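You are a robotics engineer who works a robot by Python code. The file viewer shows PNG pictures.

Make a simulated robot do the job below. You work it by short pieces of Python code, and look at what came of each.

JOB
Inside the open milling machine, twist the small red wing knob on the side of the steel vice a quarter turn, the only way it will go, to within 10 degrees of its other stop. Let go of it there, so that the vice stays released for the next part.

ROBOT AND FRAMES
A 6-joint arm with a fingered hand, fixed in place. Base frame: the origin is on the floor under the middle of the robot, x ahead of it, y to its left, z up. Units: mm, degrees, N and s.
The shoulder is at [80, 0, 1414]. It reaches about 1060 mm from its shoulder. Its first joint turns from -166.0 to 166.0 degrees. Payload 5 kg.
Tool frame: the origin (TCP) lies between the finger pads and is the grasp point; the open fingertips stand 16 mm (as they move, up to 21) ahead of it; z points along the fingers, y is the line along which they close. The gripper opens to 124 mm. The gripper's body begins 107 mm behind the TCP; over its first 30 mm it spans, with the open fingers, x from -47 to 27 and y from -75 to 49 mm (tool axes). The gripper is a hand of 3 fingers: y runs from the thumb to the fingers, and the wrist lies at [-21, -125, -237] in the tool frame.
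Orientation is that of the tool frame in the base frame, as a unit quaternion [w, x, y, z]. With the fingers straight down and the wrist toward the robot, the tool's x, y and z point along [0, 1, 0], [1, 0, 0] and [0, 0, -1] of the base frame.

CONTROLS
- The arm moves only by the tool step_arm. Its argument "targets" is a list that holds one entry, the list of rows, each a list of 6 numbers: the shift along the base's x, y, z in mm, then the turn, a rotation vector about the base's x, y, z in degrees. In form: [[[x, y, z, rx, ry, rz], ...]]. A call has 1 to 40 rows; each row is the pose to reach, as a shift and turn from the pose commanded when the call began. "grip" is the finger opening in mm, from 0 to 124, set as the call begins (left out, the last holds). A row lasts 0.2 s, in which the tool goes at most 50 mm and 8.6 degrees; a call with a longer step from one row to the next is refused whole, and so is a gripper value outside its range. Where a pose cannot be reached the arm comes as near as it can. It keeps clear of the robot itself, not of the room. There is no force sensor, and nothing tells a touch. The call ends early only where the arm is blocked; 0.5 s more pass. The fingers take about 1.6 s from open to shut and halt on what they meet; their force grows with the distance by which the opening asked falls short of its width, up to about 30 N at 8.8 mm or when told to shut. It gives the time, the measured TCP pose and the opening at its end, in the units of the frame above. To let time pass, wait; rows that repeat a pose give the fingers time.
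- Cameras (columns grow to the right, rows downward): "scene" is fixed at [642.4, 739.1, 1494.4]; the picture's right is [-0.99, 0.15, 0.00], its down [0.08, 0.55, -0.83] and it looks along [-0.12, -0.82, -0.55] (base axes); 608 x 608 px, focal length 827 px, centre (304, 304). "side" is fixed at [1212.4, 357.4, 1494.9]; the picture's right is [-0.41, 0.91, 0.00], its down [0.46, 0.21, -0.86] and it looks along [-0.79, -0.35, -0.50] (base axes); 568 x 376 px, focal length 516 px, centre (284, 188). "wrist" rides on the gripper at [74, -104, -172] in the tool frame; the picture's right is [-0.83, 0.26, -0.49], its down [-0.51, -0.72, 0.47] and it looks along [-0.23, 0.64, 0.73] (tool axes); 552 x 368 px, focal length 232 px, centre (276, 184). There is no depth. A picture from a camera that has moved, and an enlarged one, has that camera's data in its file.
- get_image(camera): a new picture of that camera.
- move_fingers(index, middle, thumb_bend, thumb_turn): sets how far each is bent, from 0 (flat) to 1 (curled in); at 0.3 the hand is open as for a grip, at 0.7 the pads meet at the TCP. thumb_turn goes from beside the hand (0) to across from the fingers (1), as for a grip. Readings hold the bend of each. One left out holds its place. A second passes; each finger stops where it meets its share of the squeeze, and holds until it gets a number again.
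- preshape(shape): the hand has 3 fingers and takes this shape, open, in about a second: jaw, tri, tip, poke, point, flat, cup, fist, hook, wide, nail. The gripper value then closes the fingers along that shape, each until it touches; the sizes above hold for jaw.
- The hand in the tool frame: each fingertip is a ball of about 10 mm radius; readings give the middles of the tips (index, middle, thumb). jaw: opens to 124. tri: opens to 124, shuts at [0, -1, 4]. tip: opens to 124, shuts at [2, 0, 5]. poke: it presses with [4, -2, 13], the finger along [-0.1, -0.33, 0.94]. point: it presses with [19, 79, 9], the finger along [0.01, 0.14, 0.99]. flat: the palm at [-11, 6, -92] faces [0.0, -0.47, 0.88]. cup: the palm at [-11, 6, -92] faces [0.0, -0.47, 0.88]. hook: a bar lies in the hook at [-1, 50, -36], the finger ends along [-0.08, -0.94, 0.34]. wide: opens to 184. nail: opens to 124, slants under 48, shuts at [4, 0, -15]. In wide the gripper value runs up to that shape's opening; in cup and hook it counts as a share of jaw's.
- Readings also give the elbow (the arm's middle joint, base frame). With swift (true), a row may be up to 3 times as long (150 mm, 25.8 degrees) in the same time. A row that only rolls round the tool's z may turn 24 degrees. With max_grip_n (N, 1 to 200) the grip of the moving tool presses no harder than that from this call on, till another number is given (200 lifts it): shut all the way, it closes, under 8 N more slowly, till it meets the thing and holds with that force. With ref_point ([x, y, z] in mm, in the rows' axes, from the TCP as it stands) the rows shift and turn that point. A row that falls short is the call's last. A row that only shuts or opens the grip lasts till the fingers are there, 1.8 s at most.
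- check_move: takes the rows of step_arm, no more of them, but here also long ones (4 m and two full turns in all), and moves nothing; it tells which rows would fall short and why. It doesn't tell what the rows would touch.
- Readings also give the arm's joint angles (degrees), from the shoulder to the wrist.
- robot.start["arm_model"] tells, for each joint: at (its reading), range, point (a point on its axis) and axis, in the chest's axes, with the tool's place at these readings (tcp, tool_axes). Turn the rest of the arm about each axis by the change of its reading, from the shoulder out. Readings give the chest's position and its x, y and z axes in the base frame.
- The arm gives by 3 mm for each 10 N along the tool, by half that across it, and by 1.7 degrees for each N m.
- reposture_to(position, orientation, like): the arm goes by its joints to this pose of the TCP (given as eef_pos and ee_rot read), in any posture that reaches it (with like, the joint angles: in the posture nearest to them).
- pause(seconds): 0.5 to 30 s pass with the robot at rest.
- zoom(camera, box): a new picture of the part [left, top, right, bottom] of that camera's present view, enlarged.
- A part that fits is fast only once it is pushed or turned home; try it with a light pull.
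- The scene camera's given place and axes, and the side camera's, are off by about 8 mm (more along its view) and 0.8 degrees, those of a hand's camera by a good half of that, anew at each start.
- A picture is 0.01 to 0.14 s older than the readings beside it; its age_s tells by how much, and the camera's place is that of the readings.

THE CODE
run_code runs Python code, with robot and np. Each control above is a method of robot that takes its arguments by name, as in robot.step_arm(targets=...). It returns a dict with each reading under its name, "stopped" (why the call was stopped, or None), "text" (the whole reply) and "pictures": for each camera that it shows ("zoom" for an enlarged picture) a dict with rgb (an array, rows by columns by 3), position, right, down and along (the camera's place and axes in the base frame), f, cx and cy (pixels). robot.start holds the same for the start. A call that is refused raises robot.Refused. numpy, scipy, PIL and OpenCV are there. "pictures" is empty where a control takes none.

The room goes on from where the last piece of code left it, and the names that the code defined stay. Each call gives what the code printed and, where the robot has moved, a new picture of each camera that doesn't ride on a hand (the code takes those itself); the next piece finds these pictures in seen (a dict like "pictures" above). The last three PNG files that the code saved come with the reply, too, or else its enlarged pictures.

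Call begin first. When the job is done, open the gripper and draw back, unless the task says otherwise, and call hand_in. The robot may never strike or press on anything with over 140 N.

Request:
begin()

```text
The code runs in /workdir/runs/start0.
time: 0.0
eef_pos: [736.6, -110.8, 1220.4]
ee_rot: [0.0, 0.707, 0.707, -0.001]
width: 123.7
shape: jaw
bend: [0.3, 0.3, 0.3, 0.97]
fingertips: [[9.0, 71.5, 3.4], [-15.9, 72.1, 4.9], [0.5, -71.6, 1.2]]
joint angles: [13.9, 45.9, 0.0, 103.4, 9.0, -112.9, -7.7]
elbow: [394.0, -76.6, 1153.9]
chest position: [1.0, 0.1, 1421.3]
chest axes: [[1.0, 0.0004, 0.0], [-0.0004, 1.0, 0.0], [0.0, 0.0, 1.0]]
at 0 s; pictures: scene, side
```

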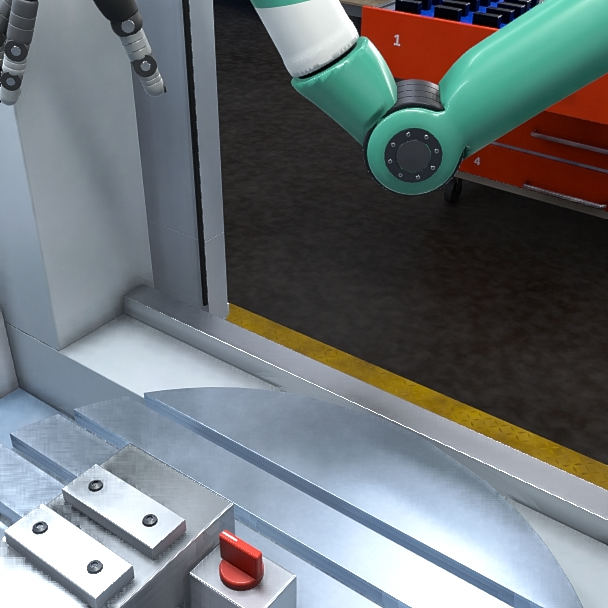

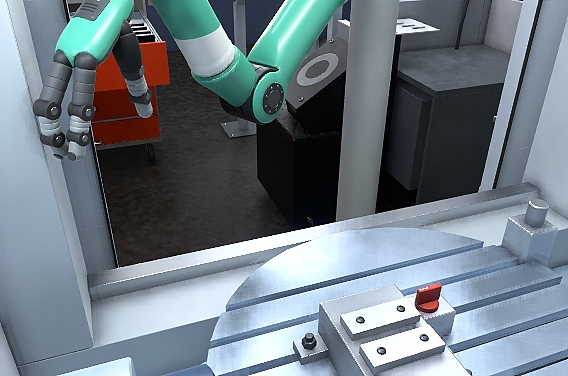

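```python
import json
from PIL import Image
print({k:(v if k not in('pictures',) else None) for k,v in robot.start.items()})
for k,p in robot.start['pictures'].items():
    print(k,{a:b for a,b in p.items() if a!='rgb'})
z1=robot.zoom(camera='scene',box=[180,488,300,608])
z2=robot.zoom(camera='side',box=[390,265,470,345])
w=robot.get_image(camera='wrist')
def save(r,name,cam=None):
    p=r['pictures']; p=p[cam or list(p.keys())[0]]
    Image.fromarray(p['rgb']).save(name); print(name,p['rgb'].shape,{a:b for a,b in p.items() if a!='rgb'}); return p
pz1=save(z1,'z1.png');pz2=save(z2,'z2.png');pw=save(w,'w.png')
```

```text
{'stopped': None, 'text': 'time: 0.0\neef_pos: [736.6, -110.8, 1220.4]\nee_rot: [0.0, 0.707, 0.707, -0.001]\nwidth: 123.7\nshape: jaw\nbend: [0.3, 0.3, 0.3, 0.97]\nfingertips: [[9.0, 71.5, 3.4], [-15.9, 72.1, 4.9], [0.5, -71.6, 1.2]]\njoint angles: [13.9, 45.9, 0.0, 103.4, 9.0, -112.9, -7.7]\nelbow: [394.0, -76.6, 1153.9]\nchest position: [1.0, 0.1, 1421.3]\nchest axes: [[1.0, 0.0004, 0.0], [-0.0004, 1.0, 0.0], [0.0, 0.0, 1.0]]', 'time': 0.0, 'eef_pos': [736.6, -110.8, 1220.4], 'ee_rot': [0.0, 0.707, 0.707, -0.001], 'width': 123.7, 'shape': 'jaw', 'bend': [0.3, 0.3, 0.3, 0.97], 'fingertips': [[9.0, 71.5, 3.4], [-15.9, 72.1, 4.9], [0.5, -71.6, 1.2]], 'joint angles': [13.9, 45.9, 0.0, 103.4, 9.0, -112.9, -7.7], 'elbow': [394.0, -76.6, 1153.9], 'chest position': [1.0, 0.1, 1421.3], 'chest axes': [[1.0, 0.0004, 0.0], [-0.0004, 1.0, 0.0], [0.0, 0.0, 1.0]], 'pictures': None, 'arm_model': {'at': [13.91, 45.89, 0.0, 103.45, 9.04, -112.9, -7.67], 'range': [[-164.0, 164.0], [-66.0, 124.0], [0.0, 0.0], [2.0, 147.0], [-164.0, 164.0], [-115.0, 55.0], [-172.0, 172.0]], 'point': [[79.9, 0.0, 98.9], [80.0, 0.0, -7.8], [166.7, -21.5, -94.5], [396.0, -78.3, -268.2], [487.3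, -100.9, -187.1], [611.2, -131.6, 28.2], [653.3, -131.6, -27.7]], 'axis': [[0.0, 0.0, -1.0], [-0.2405, -0.9707, 0.0], [0.0, 0.0, 0.0], [-0.2405, -0.9707, 0.0], [0.4949, -0.1226, 0.8602], [-0.1063, -0.9911, -0.0801], [0.6018, 0.0, -0.7986]], 'slides': [False, False, False, False, False, False, False], 'tcp': [736.0, -110.2, -209.3], 'tool_axes': [[-0.0004, 1.0, -0.0002], [1.0, 0.0004, 0.0], [0.0, -0.0002, -1.0]]}}
scene {'position': array([ 642.4,  739.1, 1494.4]), 'right': array([-0.9889,  0.1486,  0.    ]), 'down': array([ 0.082 ,  0.5453, -0.8342]), 'along': array([-0.124 , -0.825 , -0.5514]), 'f': 827.0, 'cx': 304.0, 'cy': 304.0, 'age_s': 0.026}
wrist {'position': array([ 632. ,  -37.3, 1392.8]), 'right': array([ 0.2634, -0.8298,  0.4921]), 'down': array([-0.7207, -0.5083, -0.4714]), 'along': array([ 0.6413, -0.2305, -0.7319]), 'f': 231.5, 'cx': 276.0, 'cy': 184.0, 'age_s': 0.026}
side {'position': array([1212.4,  357.4, 1494.9]), 'right': array([-0.4111,  0.9116,  0.    ]), 'down': array([ 0.46  ,  0.2074, -0.8634]), 'along': array([-0.787 , -0.3549, -0.5046]), 'f': 516.5, 'cx': 284.0, 'cy': 188.0, 'age_s': 0.04}
z1.png (608, 608, 3) {'position': array([ 642.4,  739.1, 1494.4]), 'right': array([-0.9889,  0.1486,  0.    ]), 'down': array([ 0.082 ,  0.5453, -0.8342]), 'along': array([-0.124 , -0.825 , -0.5514]), 'f': 4190.0, 'cx': 628.3, 'cy': -932.3, 'age_s': 0.026}
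z2.png (376, 568, 3) {'position': array([1212.4,  357.4, 1494.9]), 'right': array([-0.4111,  0.9116,  0.    ]), 'down': array([ 0.46  ,  0.2074, -0.8634]), 'along': array([-0.787 , -0.3549, -0.5046]), 'f': 2427.7, 'cx': -402.2, 'cy': -361.9, 'age_s': 0.04}
w.png (368, 552, 3) {'position': array([ 632. ,  -37.3, 1392.8]), 'right': array([ 0.2634, -0.8298,  0.4921]), 'down': array([-0.7207, -0.5083, -0.4714]), 'along': array([ 0.6413, -0.2305, -0.7319]), 'f': 231.5, 'cx': 276.0, 'cy': 184.0, 'age_s': 0.026}
at 0 s; pictures: z1.png, z2.png, w.png
```

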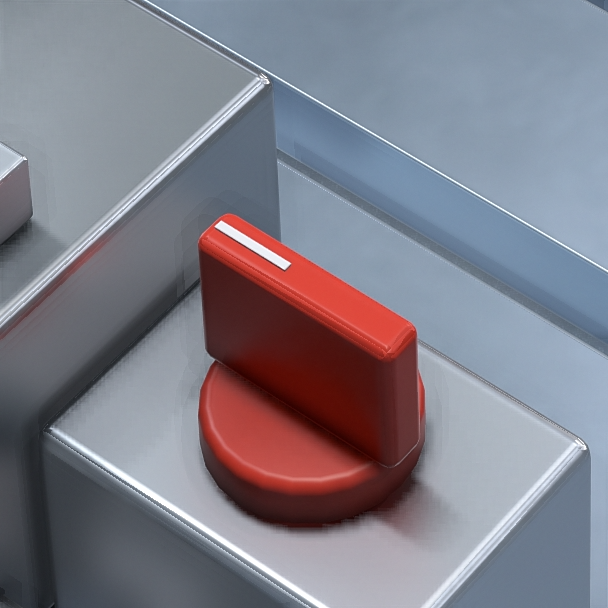

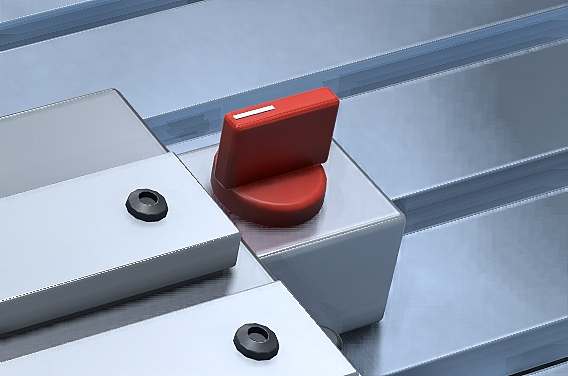

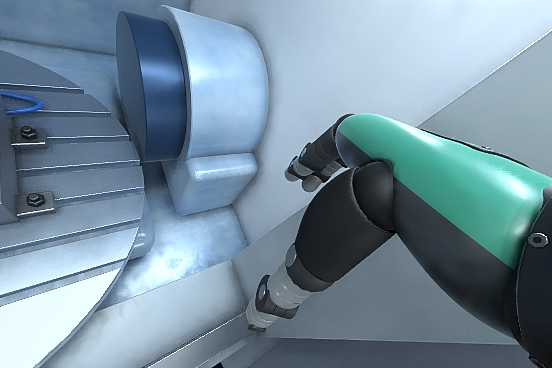

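```python
def ray(p,u,v):
    d=p['along']+p['right']*(u-p['cx'])/p['f']+p['down']*(v-p['cy'])/p['f']
    return np.array(p['position'],float),d/np.linalg.norm(d)
def tri(*obs):
    A=np.zeros((3,3));b=np.zeros(3);R=[]
    for p,u,v in obs:
        o,d=ray(p,u,v);M=np.eye(3)-np.outer(d,d);A+=M;b+=M@o;R.append((o,M))
    x=np.linalg.solve(A,b)
    return x.round(1),[round(float(np.linalg.norm(M@(x-o))),1) for o,M in R]
def proj(p,x):
    d=np.array(x)-p['position'];z=d@p['along']
    return np.array([p['cx']+p['f']*(d@p['right'])/z,p['cy']+p['f']*(d@p['down'])/z]).round(1)
def onz(p,u,v,z):
    o,d=ray(p,u,v);return (o+d*(z-o[2])/d[2]).round(1)
print('stripe outer',tri((pz1,219,225),(pz2,234,116)))
print('stripe inner',tri((pz1,288,265),(pz2,274,108)))
print('far end',tri((pz1,400,338),(pz2,332,94)))
print('block corner',tri((pz1,585,445),(pz2,330,136)))
print('vice corner',tri((pz1,267,78),(pz2,113,89)))
S=robot.start['pictures']['scene'];D=robot.start['pictures']['side']
print('screw',tri((S,150,520),(D,401,308)),tri((S,96,485),(D,360,320)),tri((S,95,567),(D,424,338)),tri((S,40,527),(D,381,351)))
for n,im in (('scene',S),('side',D)):
    Image.fromarray(im['rgb']).resize((im['rgb'].shape[1]*2,im['rgb'].shape[0]*2),Image.LANCZOS).save(n+'.png')
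```

```text
stripe outer (array([ 637.6,  306.3, 1008.8]), [4.1, 4.1])
stripe inner (array([ 628.3,  315.9, 1008.7]), [3.5, 3.5])
far end (array([ 613.3,  330.5, 1007.3]), [3.6, 3.6])
block corner (array([587.2, 329.2, 972.4]), [0.6, 0.6])
vice corner (array([628.2, 268.7, 998.5]), [4.0, 4.0])
screw (array([ 691.6,  292.4, 1015.9]), [4.0, 4.0]) (array([ 734.2,  249.7, 1015.8]), [3.8, 3.8]) (array([ 730.2,  330.1, 1014.9]), [3.9, 3.9]) (array([ 772.9,  287.5, 1016. ]), [3.8, 3.8])
at 0 s; pictures: scene.png, side.png
```

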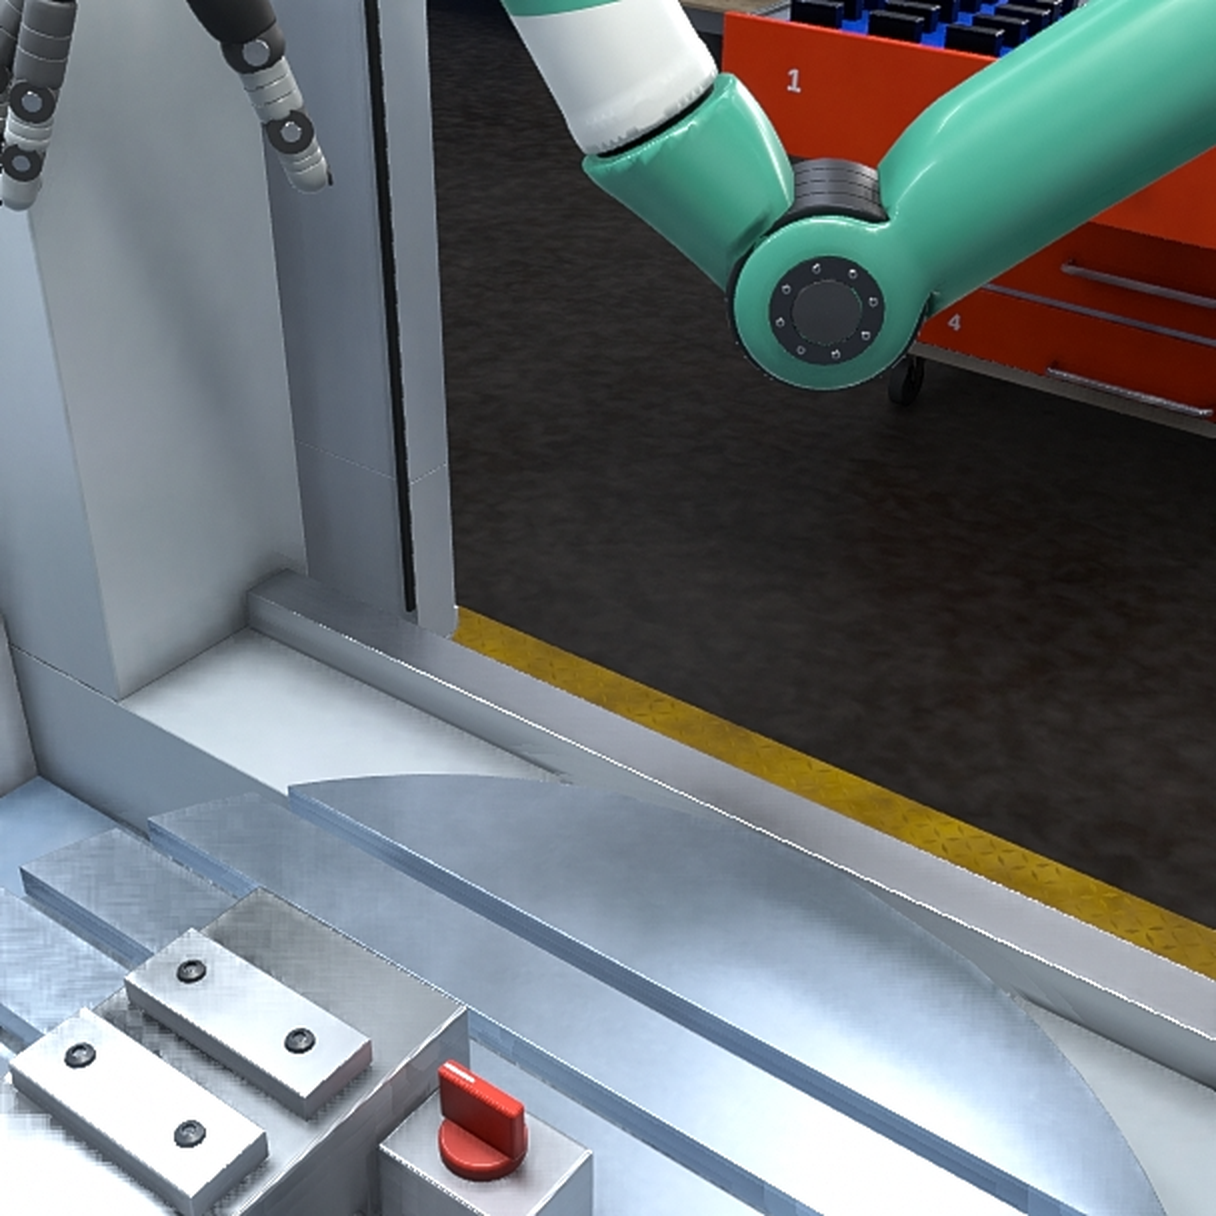

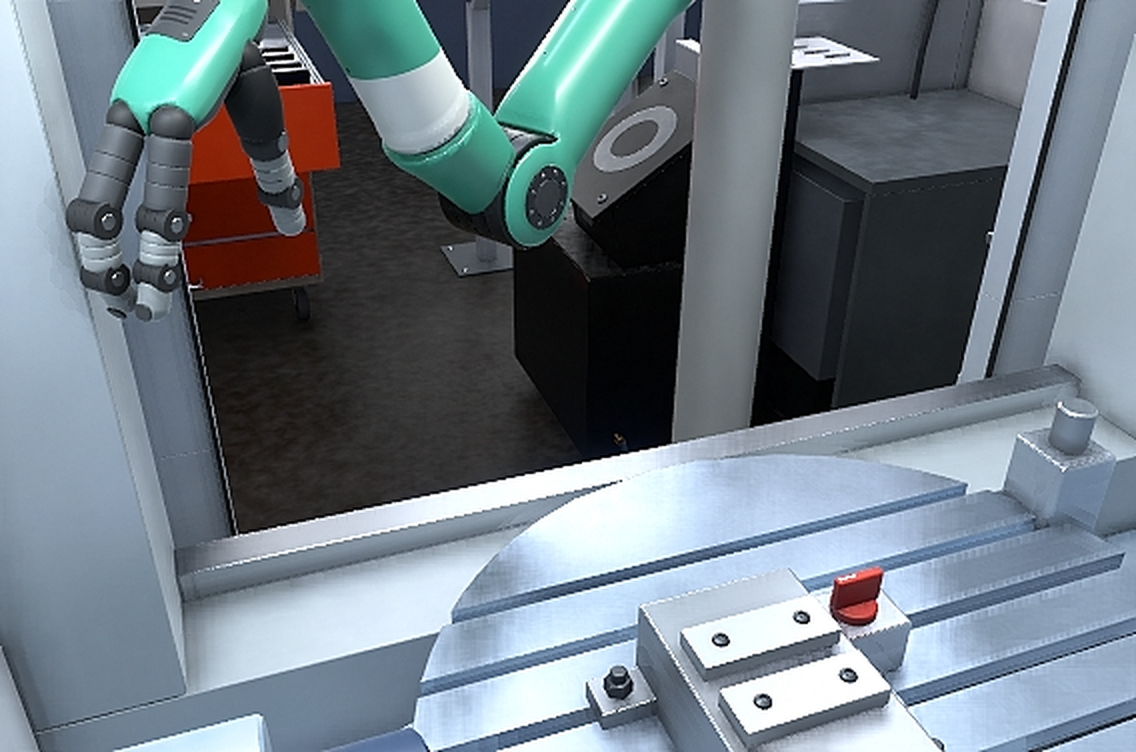

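```python
from scipy.spatial.transform import Rotation as Rot
from scipy.optimize import least_squares
AM=robot.start['arm_model']
C0=np.array(robot.start['chest position']);CA=np.array(robot.start['chest axes']).T
def fk(q):
    T=np.eye(4);pts=[]
    for i in range(7):
        a=np.array(AM['axis'][i]);p=np.array(AM['point'][i])
        pts.append(C0+CA@(T[:3,:3]@p+T[:3,3]))
        if np.linalg.norm(a)<.5: continue
        R=Rot.from_rotvec(a/np.linalg.norm(a)*np.radians(q[i]-AM['at'][i])).as_matrix()
        M=np.eye(4);M[:3,:3]=R;M[:3,3]=p-R@p;T=T@M
    pos=C0+CA@(T[:3,:3]@np.array(AM['tcp'])+T[:3,3])
    Rr=CA@T[:3,:3]@np.array(AM['tool_axes']).T
    return pos,Rr,pts
print(fk(AM['at']))
R0=np.array([[0,1,0],[1,0,0],[0,0,-1.]]).T
def Ry(yaw): return Rot.from_euler('z',yaw,degrees=True).as_matrix()@R0
lo=np.array([r[0] for r in AM['range']]);hi=np.array([r[1] for r in AM['range']])
idx=[0,1,3,4,5,6]
def ik(pos,R,q0,lim=True):
    def f(x):
        q=np.zeros(7);q[idx]=x;p,Rr,_=fk(q)
        return np.r_[p-pos,Rot.from_matrix(Rr@R.T).as_rotvec()*300]
    x0=np.clip(np.array(q0)[idx],lo[idx]+.1,hi[idx]-.1)
    s=least_squares(f,x0,bounds=(lo[idx],hi[idx]) if lim else (-np.inf,np.inf))
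    q=np.zeros(7);q[idx]=s.x
    return q.round(1),round(float(np.linalg.norm(s.fun)),1)
K=np.array([625,319,1000.])
for z in (1000,1100,1200):
  q=AM['at']
  for yaw in (45,20,0,-20,-45,-60,45,70,90,110,135,150):
    if yaw==45:q=AM['at']
    q,e=ik(np.array([625,319,z]),Ry(yaw),q)
    print(z,yaw,q,e,fk(q)[2][3].round(),fk(q)[2][5].round())
```

```text
(array([ 737.04408, -109.8056 , 1212.     ]), array([[-8.0000000e-04,  9.9999984e-01,  8.0000000e-08],
       [ 9.9999984e-01,  8.0000000e-04, -2.0000000e-04],
       [-2.0000000e-04,  0.0000000e+00, -1.0000000e+00]]), [array([8.0900e+01, 1.3196e-01, 1.5202e+03]), array([8.1000e+01, 1.3200e-01, 1.4135e+03]), array([ 167.7086 ,  -21.33332, 1326.8    ]), array([ 397.03132,  -78.0416 , 1153.1    ]), array([ 488.34036, -100.60508, 1234.2    ]), array([ 612.25264, -131.25552, 1449.5    ]), array([ 654.35264, -131.23868, 1393.6    ])])
1000 45 [-24.6  23.2   0.  103.8  12.1 -91.7 -16.2] 0.0 [ 263.   83. 1048.] [ 552.  216. 1238.]
1000 20 [-30.5  21.6   0.  106.4  -6.3 -91.4   8.3] 0.0 [ 244.   96. 1042.] [ 515.  256. 1238.]
1000 0 [-35.3  22.8   0.  104.5 -20.5 -95.3  27.6] 0.0 [ 242.  114. 1046.] [ 500.  297. 1238.]
1000 -20 [ -39.1   26.     0.    99.2  -31.9 -102.    45.8] 0.0 [ 250.  137. 1058.] [ 501.  342. 1238.]
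1000 -45 [ -41.6   32.     0.    88.9  -40.5 -112.3   67.8] 0.0 [ 270.  169. 1083.] [ 522.  392. 1238.]
1000 -60 [ -41.8   35.4    0.    80.7  -42.1 -115.    81.9] 19.8 [ 284.  182. 1098.] [ 543.  414. 1225.]
1000 45 [-24.6  23.2   0.  103.8  12.1 -91.7 -16.2] 0.0 [ 263.   83. 1048.] [ 552.  216. 1238.]
1000 70 [-20.4  27.8   0.   96.   27.5 -97.  -39.5] 0.0 [ 295.   80. 1065.] [ 602.  194. 1237.]
1000 90 [ -18.9   33.     0.    87.    35.8 -103.4  -57.3] 0.0 [ 326.   84. 1087.] [ 646.  194. 1237.]
1000 110 [ -19.    39.     0.    76.3   40.  -110.5  -74.9] 0.0 [ 357.   95. 1116.] [ 688.  209. 1237.]
1000 135 [ -20.9   48.9    0.    55.6   38.4 -115.   -99.6] 21.7 [ 397.  121. 1171.] [ 739.  252. 1224.]
1000 150 [ -22.7   61.6    0.    30.    32.  -115.  -119.3] 30.2 [ 435.  148. 1251.] [ 775.  291. 1222.]
1100 45 [ -24.6   31.6    0.   108.5   12.5 -104.5  -13.4] 0.0 [ 309.  105. 1081.] [ 552.  216. 1338.]
1100 20 [ -30.5   30.2    0.   111.1   -6.5 -104.7    6.8] 0.0 [ 290.  124. 1075.] [ 515.  256. 1337.]
1100 0 [ -35.3   31.2    0.   109.2  -21.4 -107.6   22.8] 0.0 [ 284.  144. 1079.] [ 500.  297. 1337.]
1100 -20 [ -39.1   33.9    0.   103.9  -34.  -112.6   38.6] 0.0 [ 286.  167. 1091.] [ 501.  341. 1337.]
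1100 -45 [ -41.7   36.8    0.    94.   -44.5 -115.    59.9] 32.6 [ 290.  187. 1105.] [ 517.  389. 1315.]
1100 -60 [ -41.9   38.8    0.    86.6  -47.3 -115.    73.5] 66.1 [ 297.  195. 1115.] [ 538.  410. 1296.]
1100 45 [ -24.6   31.6    0.   108.5   12.5 -104.5  -13.4] 0.0 [ 309.  105. 1081.] [ 552.  216. 1338.]
1100 70 [ -20.4   35.5    0.   100.7   28.8 -107.9  -33.6] 0.0 [ 337.   96. 1099.] [ 603.  194. 1337.]
1100 90 [ -18.9   40.     0.    91.8   38.1 -112.8  -49.8] 0.0 [ 362.   97. 1121.] [ 647.  194. 1337.]
1100 110 [ -18.9   44.5    0.    80.4   43.7 -115.   -67.2] 23.2 [ 383.  104. 1145.] [ 690.  209. 1323.]
1100 135 [ -21.2   69.5    0.    27.9   37.5 -115.  -102.5] 65.4 [ 456.  146. 1305.] [ 801.  280. 1313.]
1100 150 [ -22.7   82.4    0.     2.    30.4 -112.3 -123.1] 47.6 [ 465.  161. 1398.] [ 800.  301. 1323.]
1200 45 [ -24.5   41.9    0.   109.4   13.6 -115.   -10.7] 3.5 [ 360.  127. 1131.] [ 552.  215. 1435.]
1200 20 [ -30.5   40.4    0.   112.2   -7.  -115.     5.4] 6.9 [ 339.  152. 1123.] [ 515.  256. 1432.]
1200 0 [ -35.5   40.4    0.   110.4  -23.4 -115.    18.4] 16.1 [ 324.  174. 1123.] [ 499.  298. 1425.]
1200 -20 [ -39.6   41.1    0.   105.4  -37.7 -115.    32.6] 33.6 [ 314.  193. 1127.] [ 496.  344. 1412.]
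1200 -45 [ -42.5   42.9    0.    96.3  -50.2 -115.    52.1] 71.8 [ 311.  211. 1136.] [ 510.  393. 1389.]
1200 -60 [ -42.8   44.4    0.    89.8  -54.3 -115.    64.5] 103.4 [ 315.  217. 1145.] [ 528.  415. 1373.]
1200 45 [ -24.5   41.9    0.   109.4   13.6 -115.   -10.7] 3.5 [ 360.  127. 1131.] [ 552.  215. 1435.]
1200 70 [ -20.2   44.5    0.   101.6   31.4 -115.   -28.1] 11.7 [ 380.  110. 1145.] [ 604.  193. 1429.]
1200 90 [ -18.4   47.3    0.    92.5   42.2 -115.   -43.6] 31.0 [ 396.  105. 1161.] [ 650.  190. 1417.]
1200 110 [ -18.3   51.2    0.    80.8   48.9 -115.   -60.3] 63.0 [ 412.  110. 1184.] [ 696.  204. 1401.]
1200 135 [ -21.2   90.     0.     2.    35.6 -114.  -106.4] 70.0 [ 468.  150. 1453.] [ 812.  284. 1426.]
1200 150 [ -23.2   89.7    0.     2.    31.8 -115.  -118.1] 58.5 [ 463.  164. 1451.] [ 802.  309. 1422.]
at 0 s; pictures: none, as the robot has not moved
```

```python
print('sill',tri((S,125,297),(D,90,286)),tri((S,143,285),(D,88,274)))
print('table slot corner',tri((S,145,393),(D,226,306)))
state={'r':robot.start}
def Rq(q): return Rot.from_quat([q[1],q[2],q[3],q[0]]).as_matrix()
cmd={'p':np.array(robot.start['eef_pos'],float),'R':R0.copy()}
def rows_to(p,R,step=30,ang=5,hold=1):
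    dp=np.array(p,float)-cmd['p'];rv=Rot.from_matrix(R@cmd['R'].T).as_rotvec(degrees=True)
    n=int(max(1,np.ceil(np.linalg.norm(dp)/step),np.ceil(np.linalg.norm(rv)/ang)))
    rows=[list(np.r_[dp,rv]*(i/n)) for i in range(1,n+1)]
    rows+= [rows[-1]]*hold
    return [[float(a) for a in r] for r in rows]
def show(r):
    R=Rq(r['ee_rot']);y=R[:,1]
    print('t',r['time'],'pos',r['eef_pos'],'yaw',round(np.degrees(np.arctan2(y[1],y[0])),1),'z',R[:,2].round(3),'w',r['width'],'stopped',r['stopped'],'q',r['joint angles'],'tips',r['fingertips'])
def go(p,R,step=30,ang=5,hold=1,**kw):
    rows=rows_to(p,R,step,ang,hold)
    r=robot.step_arm(targets=[rows],**kw)
    cmd['p']=np.array(p,float);cmd['R']=R.copy();state['r']=r;show(r)
    if r['stopped']: print(r['text'])
    return r
def chk(p,R):
    r=robot.check_move(targets=[rows_to(p,R,hold=0)]);print(r['text'])
def wrist(name='w.png',sc=2):
    p=robot.get_image(camera='wrist')['pictures']['wrist']
    im=Image.fromarray(p['rgb']);im.resize((im.width*sc,im.height*sc),Image.LANCZOS).save(name);return p
chk([680,40,1190],Ry(10))
r=go([680,40,1190],Ry(10))
pw1=wrist('w1.png')
chk([620,140,1170],Ry(45))
r=go([620,140,1170],Ry(45))
pw2=wrist('w2.png')
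```

```text
sill (array([ 737.8, -214. ,  902.5]), [9.0, 9.0]) (array([ 714.6, -239.7,  902.7]), [8.6, 8.6])
table slot corner (array([706.7,  33.2, 931. ]), [5.1, 5.1])
would fall short: row 3, 4, 5, 6 (row 3: joint 5 at its end (1 is at the shoulder); short by 19.0 mm and 1.0 degrees; no clear posture reaches the last pose from here; it does with the tool turned by [15.0, 3.0, 0.0] degrees about the base axes)
fingertips at the last pose, as now bent (base frame): [[748.0, 62.0, 1185.0], [753.0, 37.0, 1184.0], [608.0, 28.0, 1187.0]]
t 2.0 pos [716.0, -52.0, 1205.0] yaw 3.6 z [ 0.004 -0.001 -1.   ] w 123.6 stopped None q [9.0, 41.8, 0.0, 109.4, 8.3, -114.4, -6.7] tips [[9.0, 71.5, 3.4], [-15.9, 72.1, 4.9], [0.5, -71.6, 1.2]]
would fall short: row 3, 4, 5, 6, 7, 8 (row 3: joint 5 at its end (1 is at the shoulder); short by 15.0 mm and 4.0 degrees; no clear posture reaches the last pose from here; it does with the tool turned by [15.0, -2.0, 0.0] degrees about the base axes)
fingertips at the last pose, as now bent (base frame): [[706.0, 100.0, 1182.0], [722.0, 81.0, 1181.0], [600.0, 3.0, 1184.0]]
t 2.9 pos [702.1, -27.4, 1199.5] yaw 12.8 z [ 0.01   0.003 -1.   ] w 123.6 stopped None q [8.6, 40.3, 0.0, 111.3, 14.1, -115.3, -11.2] tips [[9.0, 71.5, 3.4], [-15.9, 72.1, 4.9], [0.5, -71.6, 1.2]]
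at 3 s; pictures: scene, side, w1.png, w2.png
```

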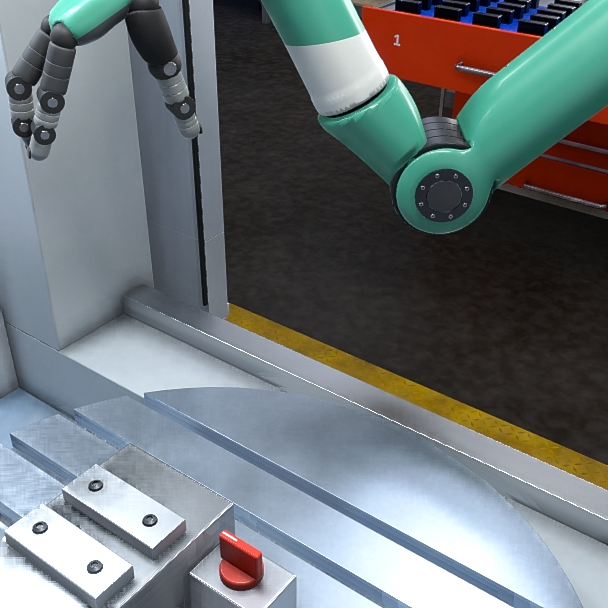

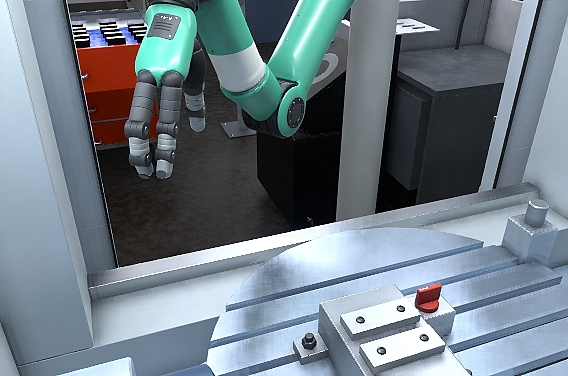

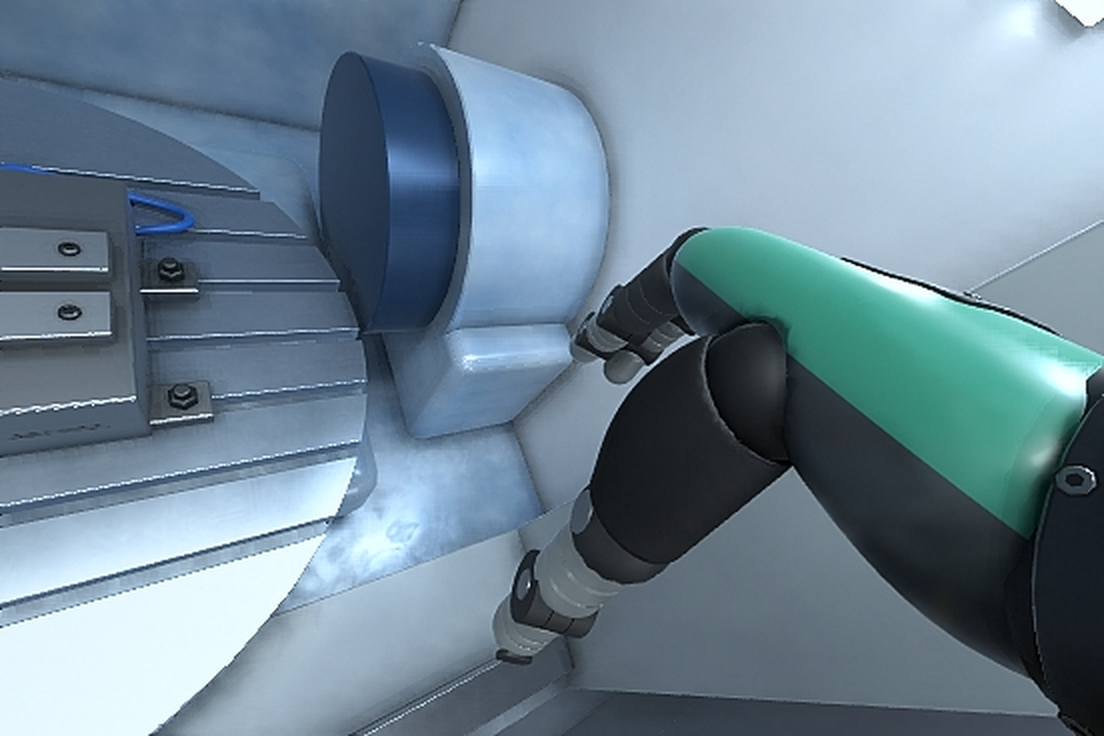

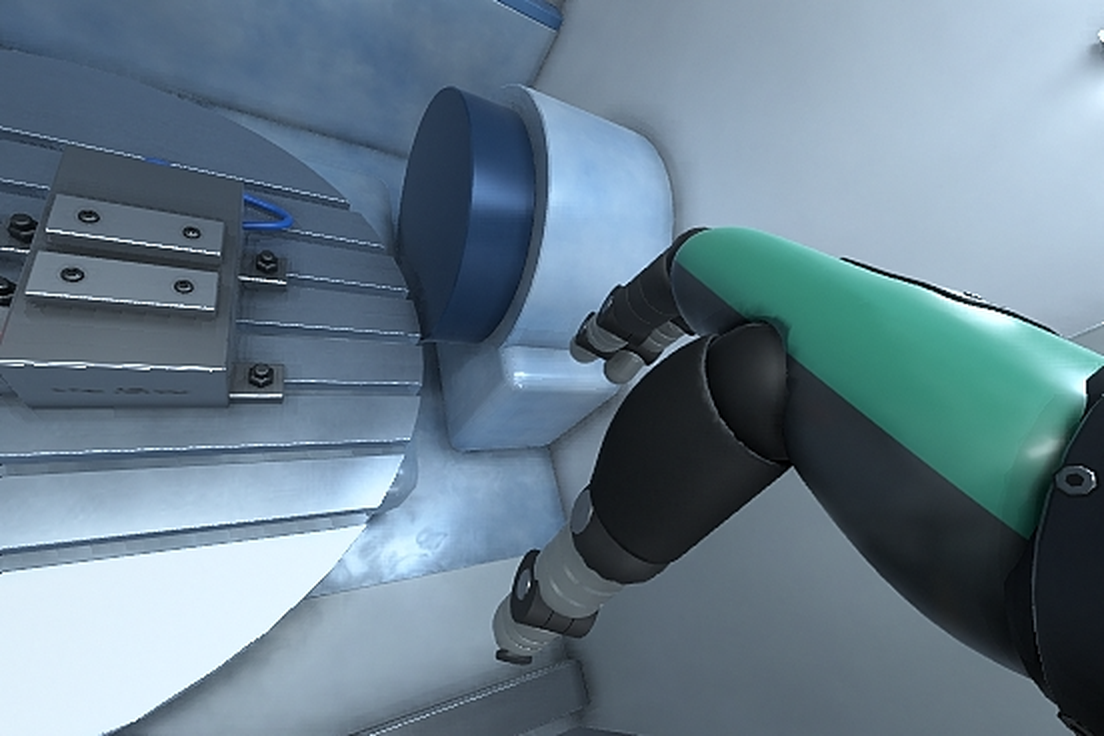

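```python
def sync():
    r=state['r'];cmd['p']=np.array(r['eef_pos'],float);cmd['R']=Rq(r['ee_rot'])
sync()
def safe(p,R,step=30,ang=5,hold=1,**kw):
    c=robot.check_move(targets=[rows_to(p,R,step,ang,hold=0)])
    if 'fall short' in c['text'].split('\n')[0] and 'would fall short' in c['text']:
        print('NOT MOVED',c['text']);raise RuntimeError('short')
    return go(p,R,step,ang,hold,**kw)
chk([700,-10,1150],Ry(15))
r=safe([700,-10,1150],Ry(15))
r=safe([630,150,1130],Ry(45))
pw2=wrist('w2.png')
```

```text
every row is in reach
fingertips at the last pose, as now bent (base frame): [[767.0, 18.0, 1146.0], [774.0, -6.0, 1145.0], [631.0, -28.0, 1148.0]]
t 3.7 pos [701.4, -9.3, 1151.1] yaw 15.1 z [ 0.004  0.002 -1.   ] w 123.6 stopped None q [7.0, 35.1, 0.0, 110.9, 14.0, -110.3, -12.9] tips [[9.0, 71.5, 3.4], [-15.9, 72.1, 4.9], [0.5, -71.6, 1.2]]
t 5.5 pos [630.4, 151.2, 1130.2] yaw 44.8 z [ 0.006 -0.002 -1.   ] w 123.6 stopped None q [-5.9, 30.0, 0.0, 116.4, 24.2, -113.7, -22.6] tips [[9.0, 71.5, 3.4], [-15.9, 72.1, 4.9], [0.5, -71.6, 1.2]]
at 6 s; pictures: scene, side, w2.png
```

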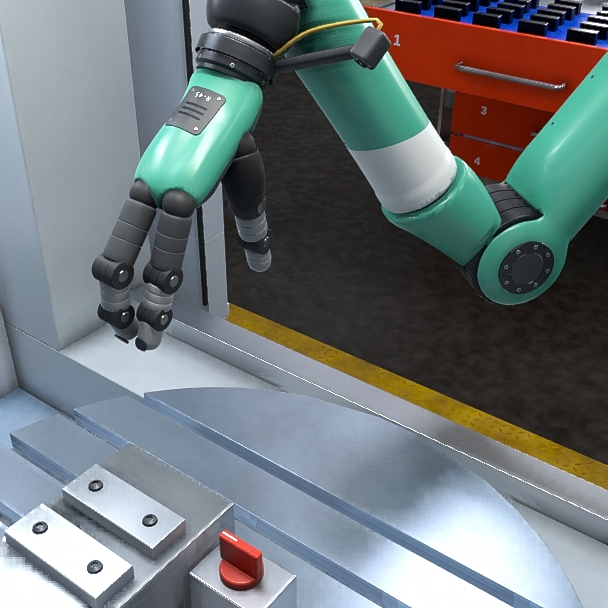

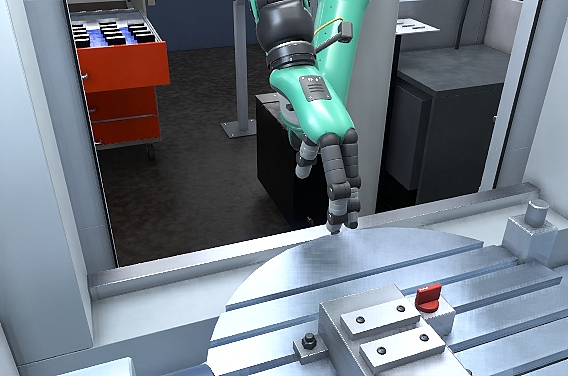

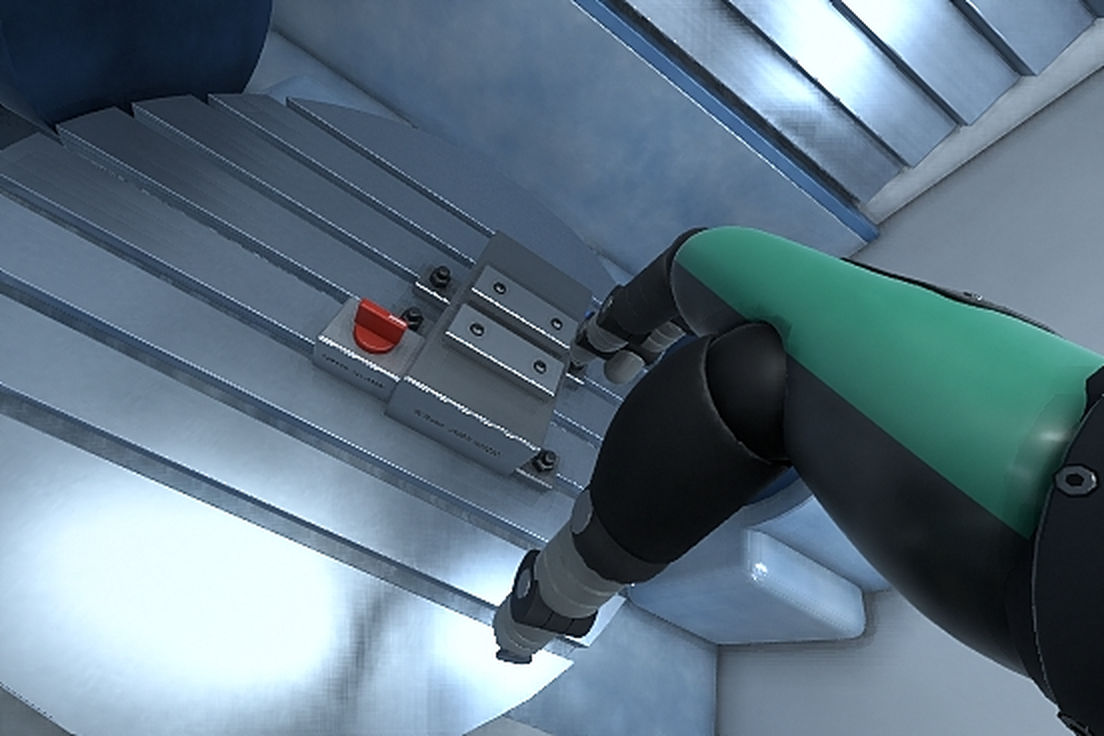

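```python
def zm(cam,box,name):
    p=robot.zoom(camera=cam,box=[int(b) for b in box])['pictures']['zoom'];Image.fromarray(p['rgb']).save(name);return p
a1=zm('wrist',[140,135,239,201],'a1.png')
a2=zm('wrist',[180,180,279,246],'a2.png')
print({k:v for k,v in a1.items() if k!='rgb'})
```

```text
{'position': array([ 504. ,  129.9, 1301. ]), 'right': array([ 0.7671, -0.4043,  0.4981]), 'down': array([-0.1533, -0.8695, -0.4696]), 'along': array([ 0.6228,  0.2839, -0.729 ]), 'f': 1291.0, 'cx': 758.3, 'cy': 273.2, 'age_s': 0.046}
at 6 s; pictures: a1.png, a2.png
```

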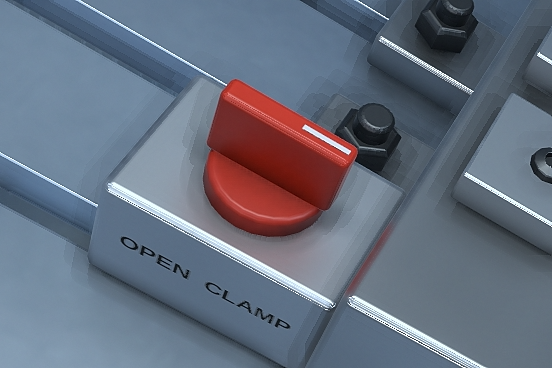

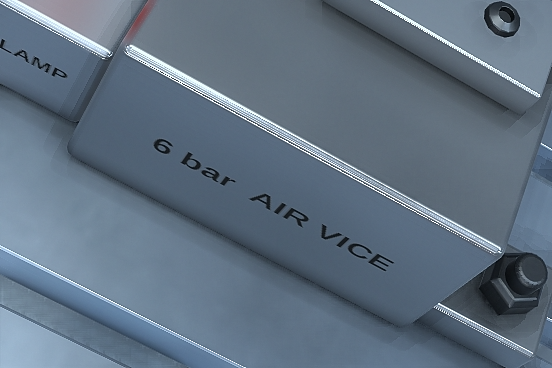

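```python
print('stripe outer',tri((pz1,219,225),(pz2,234,116),(a1,349,153)),tri((pz1,219,225),(a1,349,153)),tri((pz2,234,116),(a1,349,153)))
print('stripe inner',tri((pz1,288,265),(pz2,274,108),(a1,304,126)))
r=safe([630,150,1130],Ry(45),grip=30,hold=6)
r=safe([600,270,1085],Ry(45))
pw3=wrist('w3.png')
u=proj(pw3,[625,319,1000]);print(u)
a3=zm('wrist',[u[0]-54,u[1]-36,u[0]+54,u[1]+36],'a3.png')
```

```text
stripe outer (array([ 638.9,  304.3, 1007.9]), [4.6, 4.6, 3.6]) (array([ 641.3,  304.7, 1002.6]), [2.0, 2.0]) (array([ 638.5,  301.5, 1011.9]), [2.5, 2.5])
stripe inner (array([ 629.6,  314. , 1007.7]), [4.0, 4.2, 3.6])
t 8.9 pos [630.7, 150.9, 1130.3] yaw 44.7 z [ 0.004  0.    -1.   ] w 30.9 stopped None q [-5.8, 30.0, 0.0, 116.4, 24.3, -113.6, -22.6] tips [[7.8, 24.3, 5.2], [-14.9, 25.8, 3.5], [-0.8, -26.0, 3.6]]
t 10.4 pos [601.7, 273.2, 1085.0] yaw 44.6 z [ 0.006 -0.002 -1.   ] w 30.9 stopped None q [-20.8, 25.4, 0.0, 115.1, 14.4, -105.2, -15.7] tips [[7.8, 24.3, 5.2], [-14.9, 25.8, 3.5], [-0.8, -26.0, 3.6]]
[245.3 215.2]
at 10 s; pictures: scene, side, w3.png, a3.png
```

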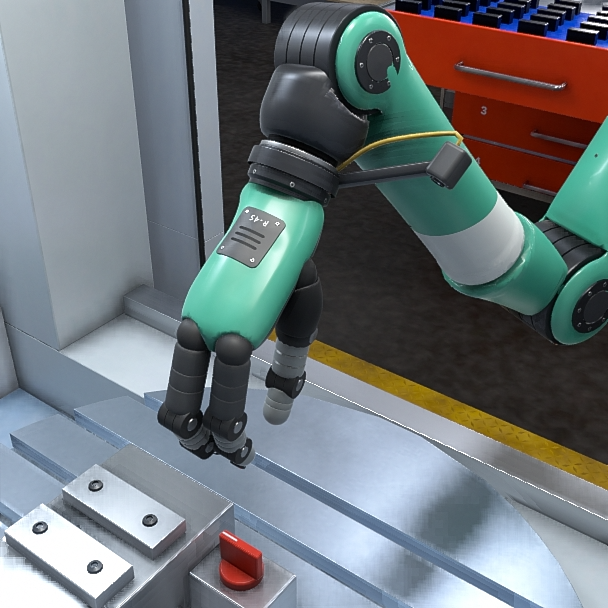

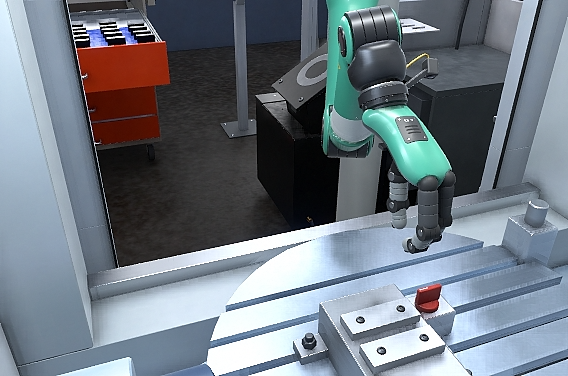

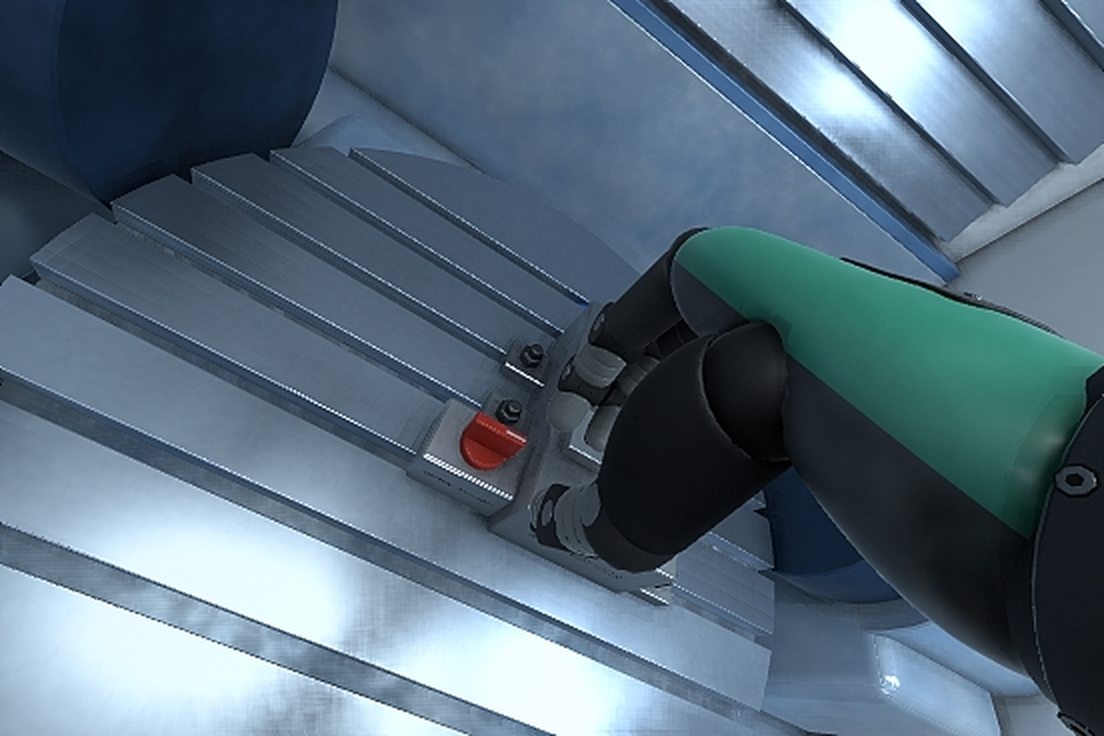

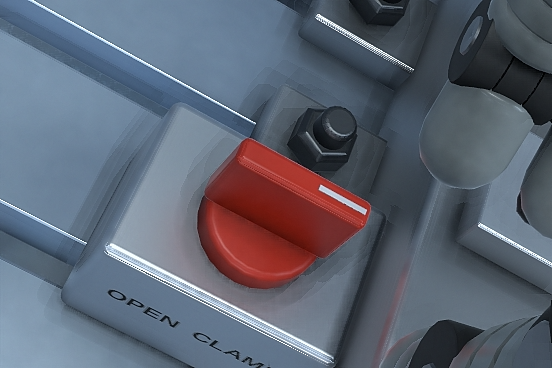

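```python
import cv2
def tipsw(r=None):
    r=r or state['r'];R=Rq(r['ee_rot']);return [np.array(r['eef_pos'])+R@np.array(t) for t in r['fingertips']]
def mark(p,name,pts,rad=10,sc=1.5):
    im=cv2.resize(p['rgb'],None,fx=sc,fy=sc,interpolation=cv2.INTER_CUBIC)
    for x in pts:
        u=proj(p,x);z=(np.array(x)-p['position'])@p['along']
        c=tuple(int(round(a*sc)) for a in u)
        cv2.circle(im,c,max(1,int(rad*p['f']/z*sc)),(255,255,0),1);cv2.circle(im,c,2,(255,255,0),-1)
        print(name,u*sc)
    Image.fromarray(im).save(name)
b1=zm('scene',[150,350,310,510],'b1.png')
b2=zm('side',[360,190,468,262],'b2.png')
b3=zm('wrist',[240,165,348,237],'b3.png')
rb=state['r']
mark(b1,'b1.png',tipsw());mark(b2,'b2.png',tipsw());mark(b3,'b3.png',tipsw())
```

```text
b1.png [583.35 540.  ]
b1.png [439.95 462.75]
b1.png [773.4 297.9]
b2.png [502.05 388.35]
b2.png [395.1 411.6]
b2.png [307.05 238.8 ]
b3.png [280.2  338.25]
b3.png [433.35 407.55]
b3.png [233.25 730.05]
at 10 s; pictures: b1.png, b2.png, b3.png
```

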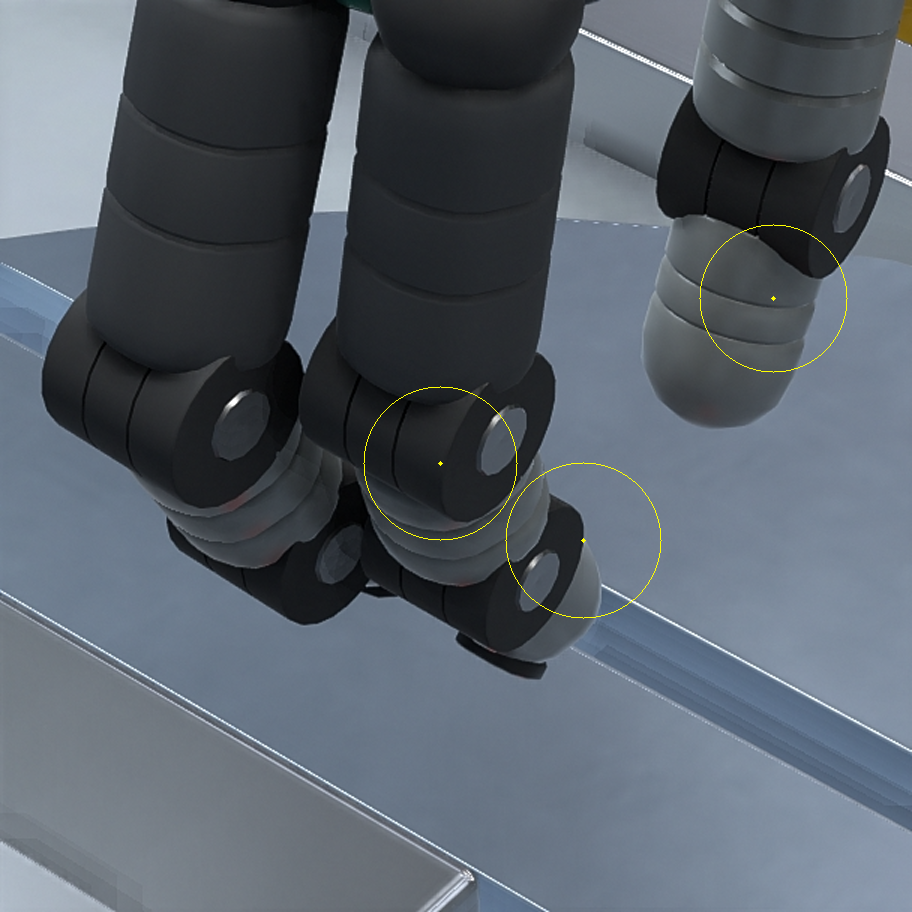

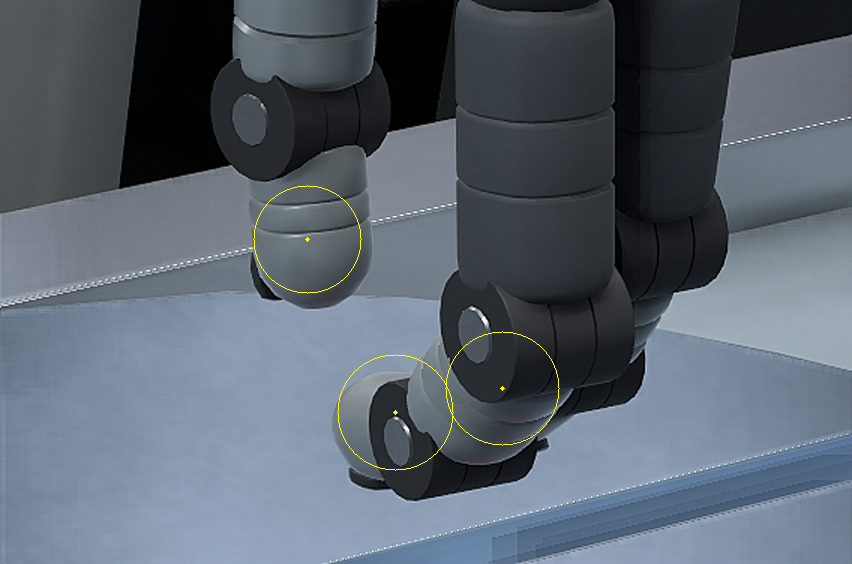

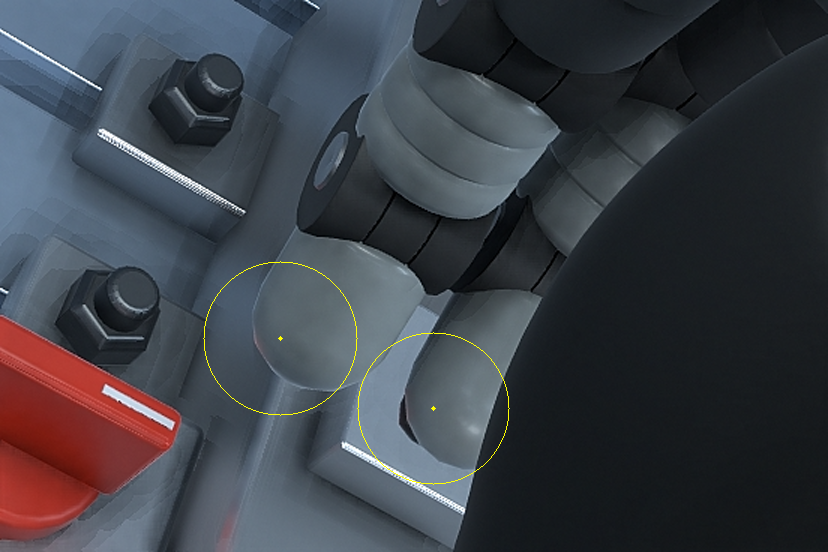

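```python
r=safe([625,319,1075],Ry(45))
r=safe([625,319,1075],Ry(-5),hold=3)
rc=state['r']
c1=zm('scene',[130,370,330,570],'c1.png')
c2=zm('side',[380,200,500,280],'c2.png')
pw4=wrist('w4.png')
u=proj(pw4,[640,305,1000]);print(u)
c3=zm('wrist',[u[0]-66,u[1]-44,u[0]+66,u[1]+44],'c3.png')
mark(c1,'c1.png',tipsw());mark(c2,'c2.png',tipsw());mark(c3,'c3.png',tipsw())
```

```text
t 11.4 pos [625.5, 320.5, 1073.4] yaw 44.7 z [ 0.004  0.    -1.   ] w 30.9 stopped None q [-24.8, 28.5, 0.0, 107.1, 11.8, -99.9, -14.1] tips [[7.8, 24.3, 5.2], [-14.9, 25.8, 3.5], [-0.8, -26.0, 3.6]]
t 14.1 pos [624.7, 319.4, 1076.3] yaw -4.9 z [ 0.     0.003 -1.   ] w 30.9 stopped None q [-36.4, 28.8, 0.0, 106.9, -24.2, -104.8, 28.7] tips [[7.8, 24.3, 5.2], [-14.9, 25.8, 3.5], [-0.8, -26.0, 3.6]]
[260.5 245.8]
c1.png [342.75 539.4 ]
c1.png [337.8 426. ]
c1.png [670.8 476.1]
c2.png [426.6 462. ]
c2.png [303.45 421.65]
c2.png [450.9 298.8]
c3.png [520.95  51.9 ]
c3.png [646.2 108.6]
c3.png [483.45 373.5 ]
at 14 s; pictures: scene, side, c1.png, c2.png, c3.png
```

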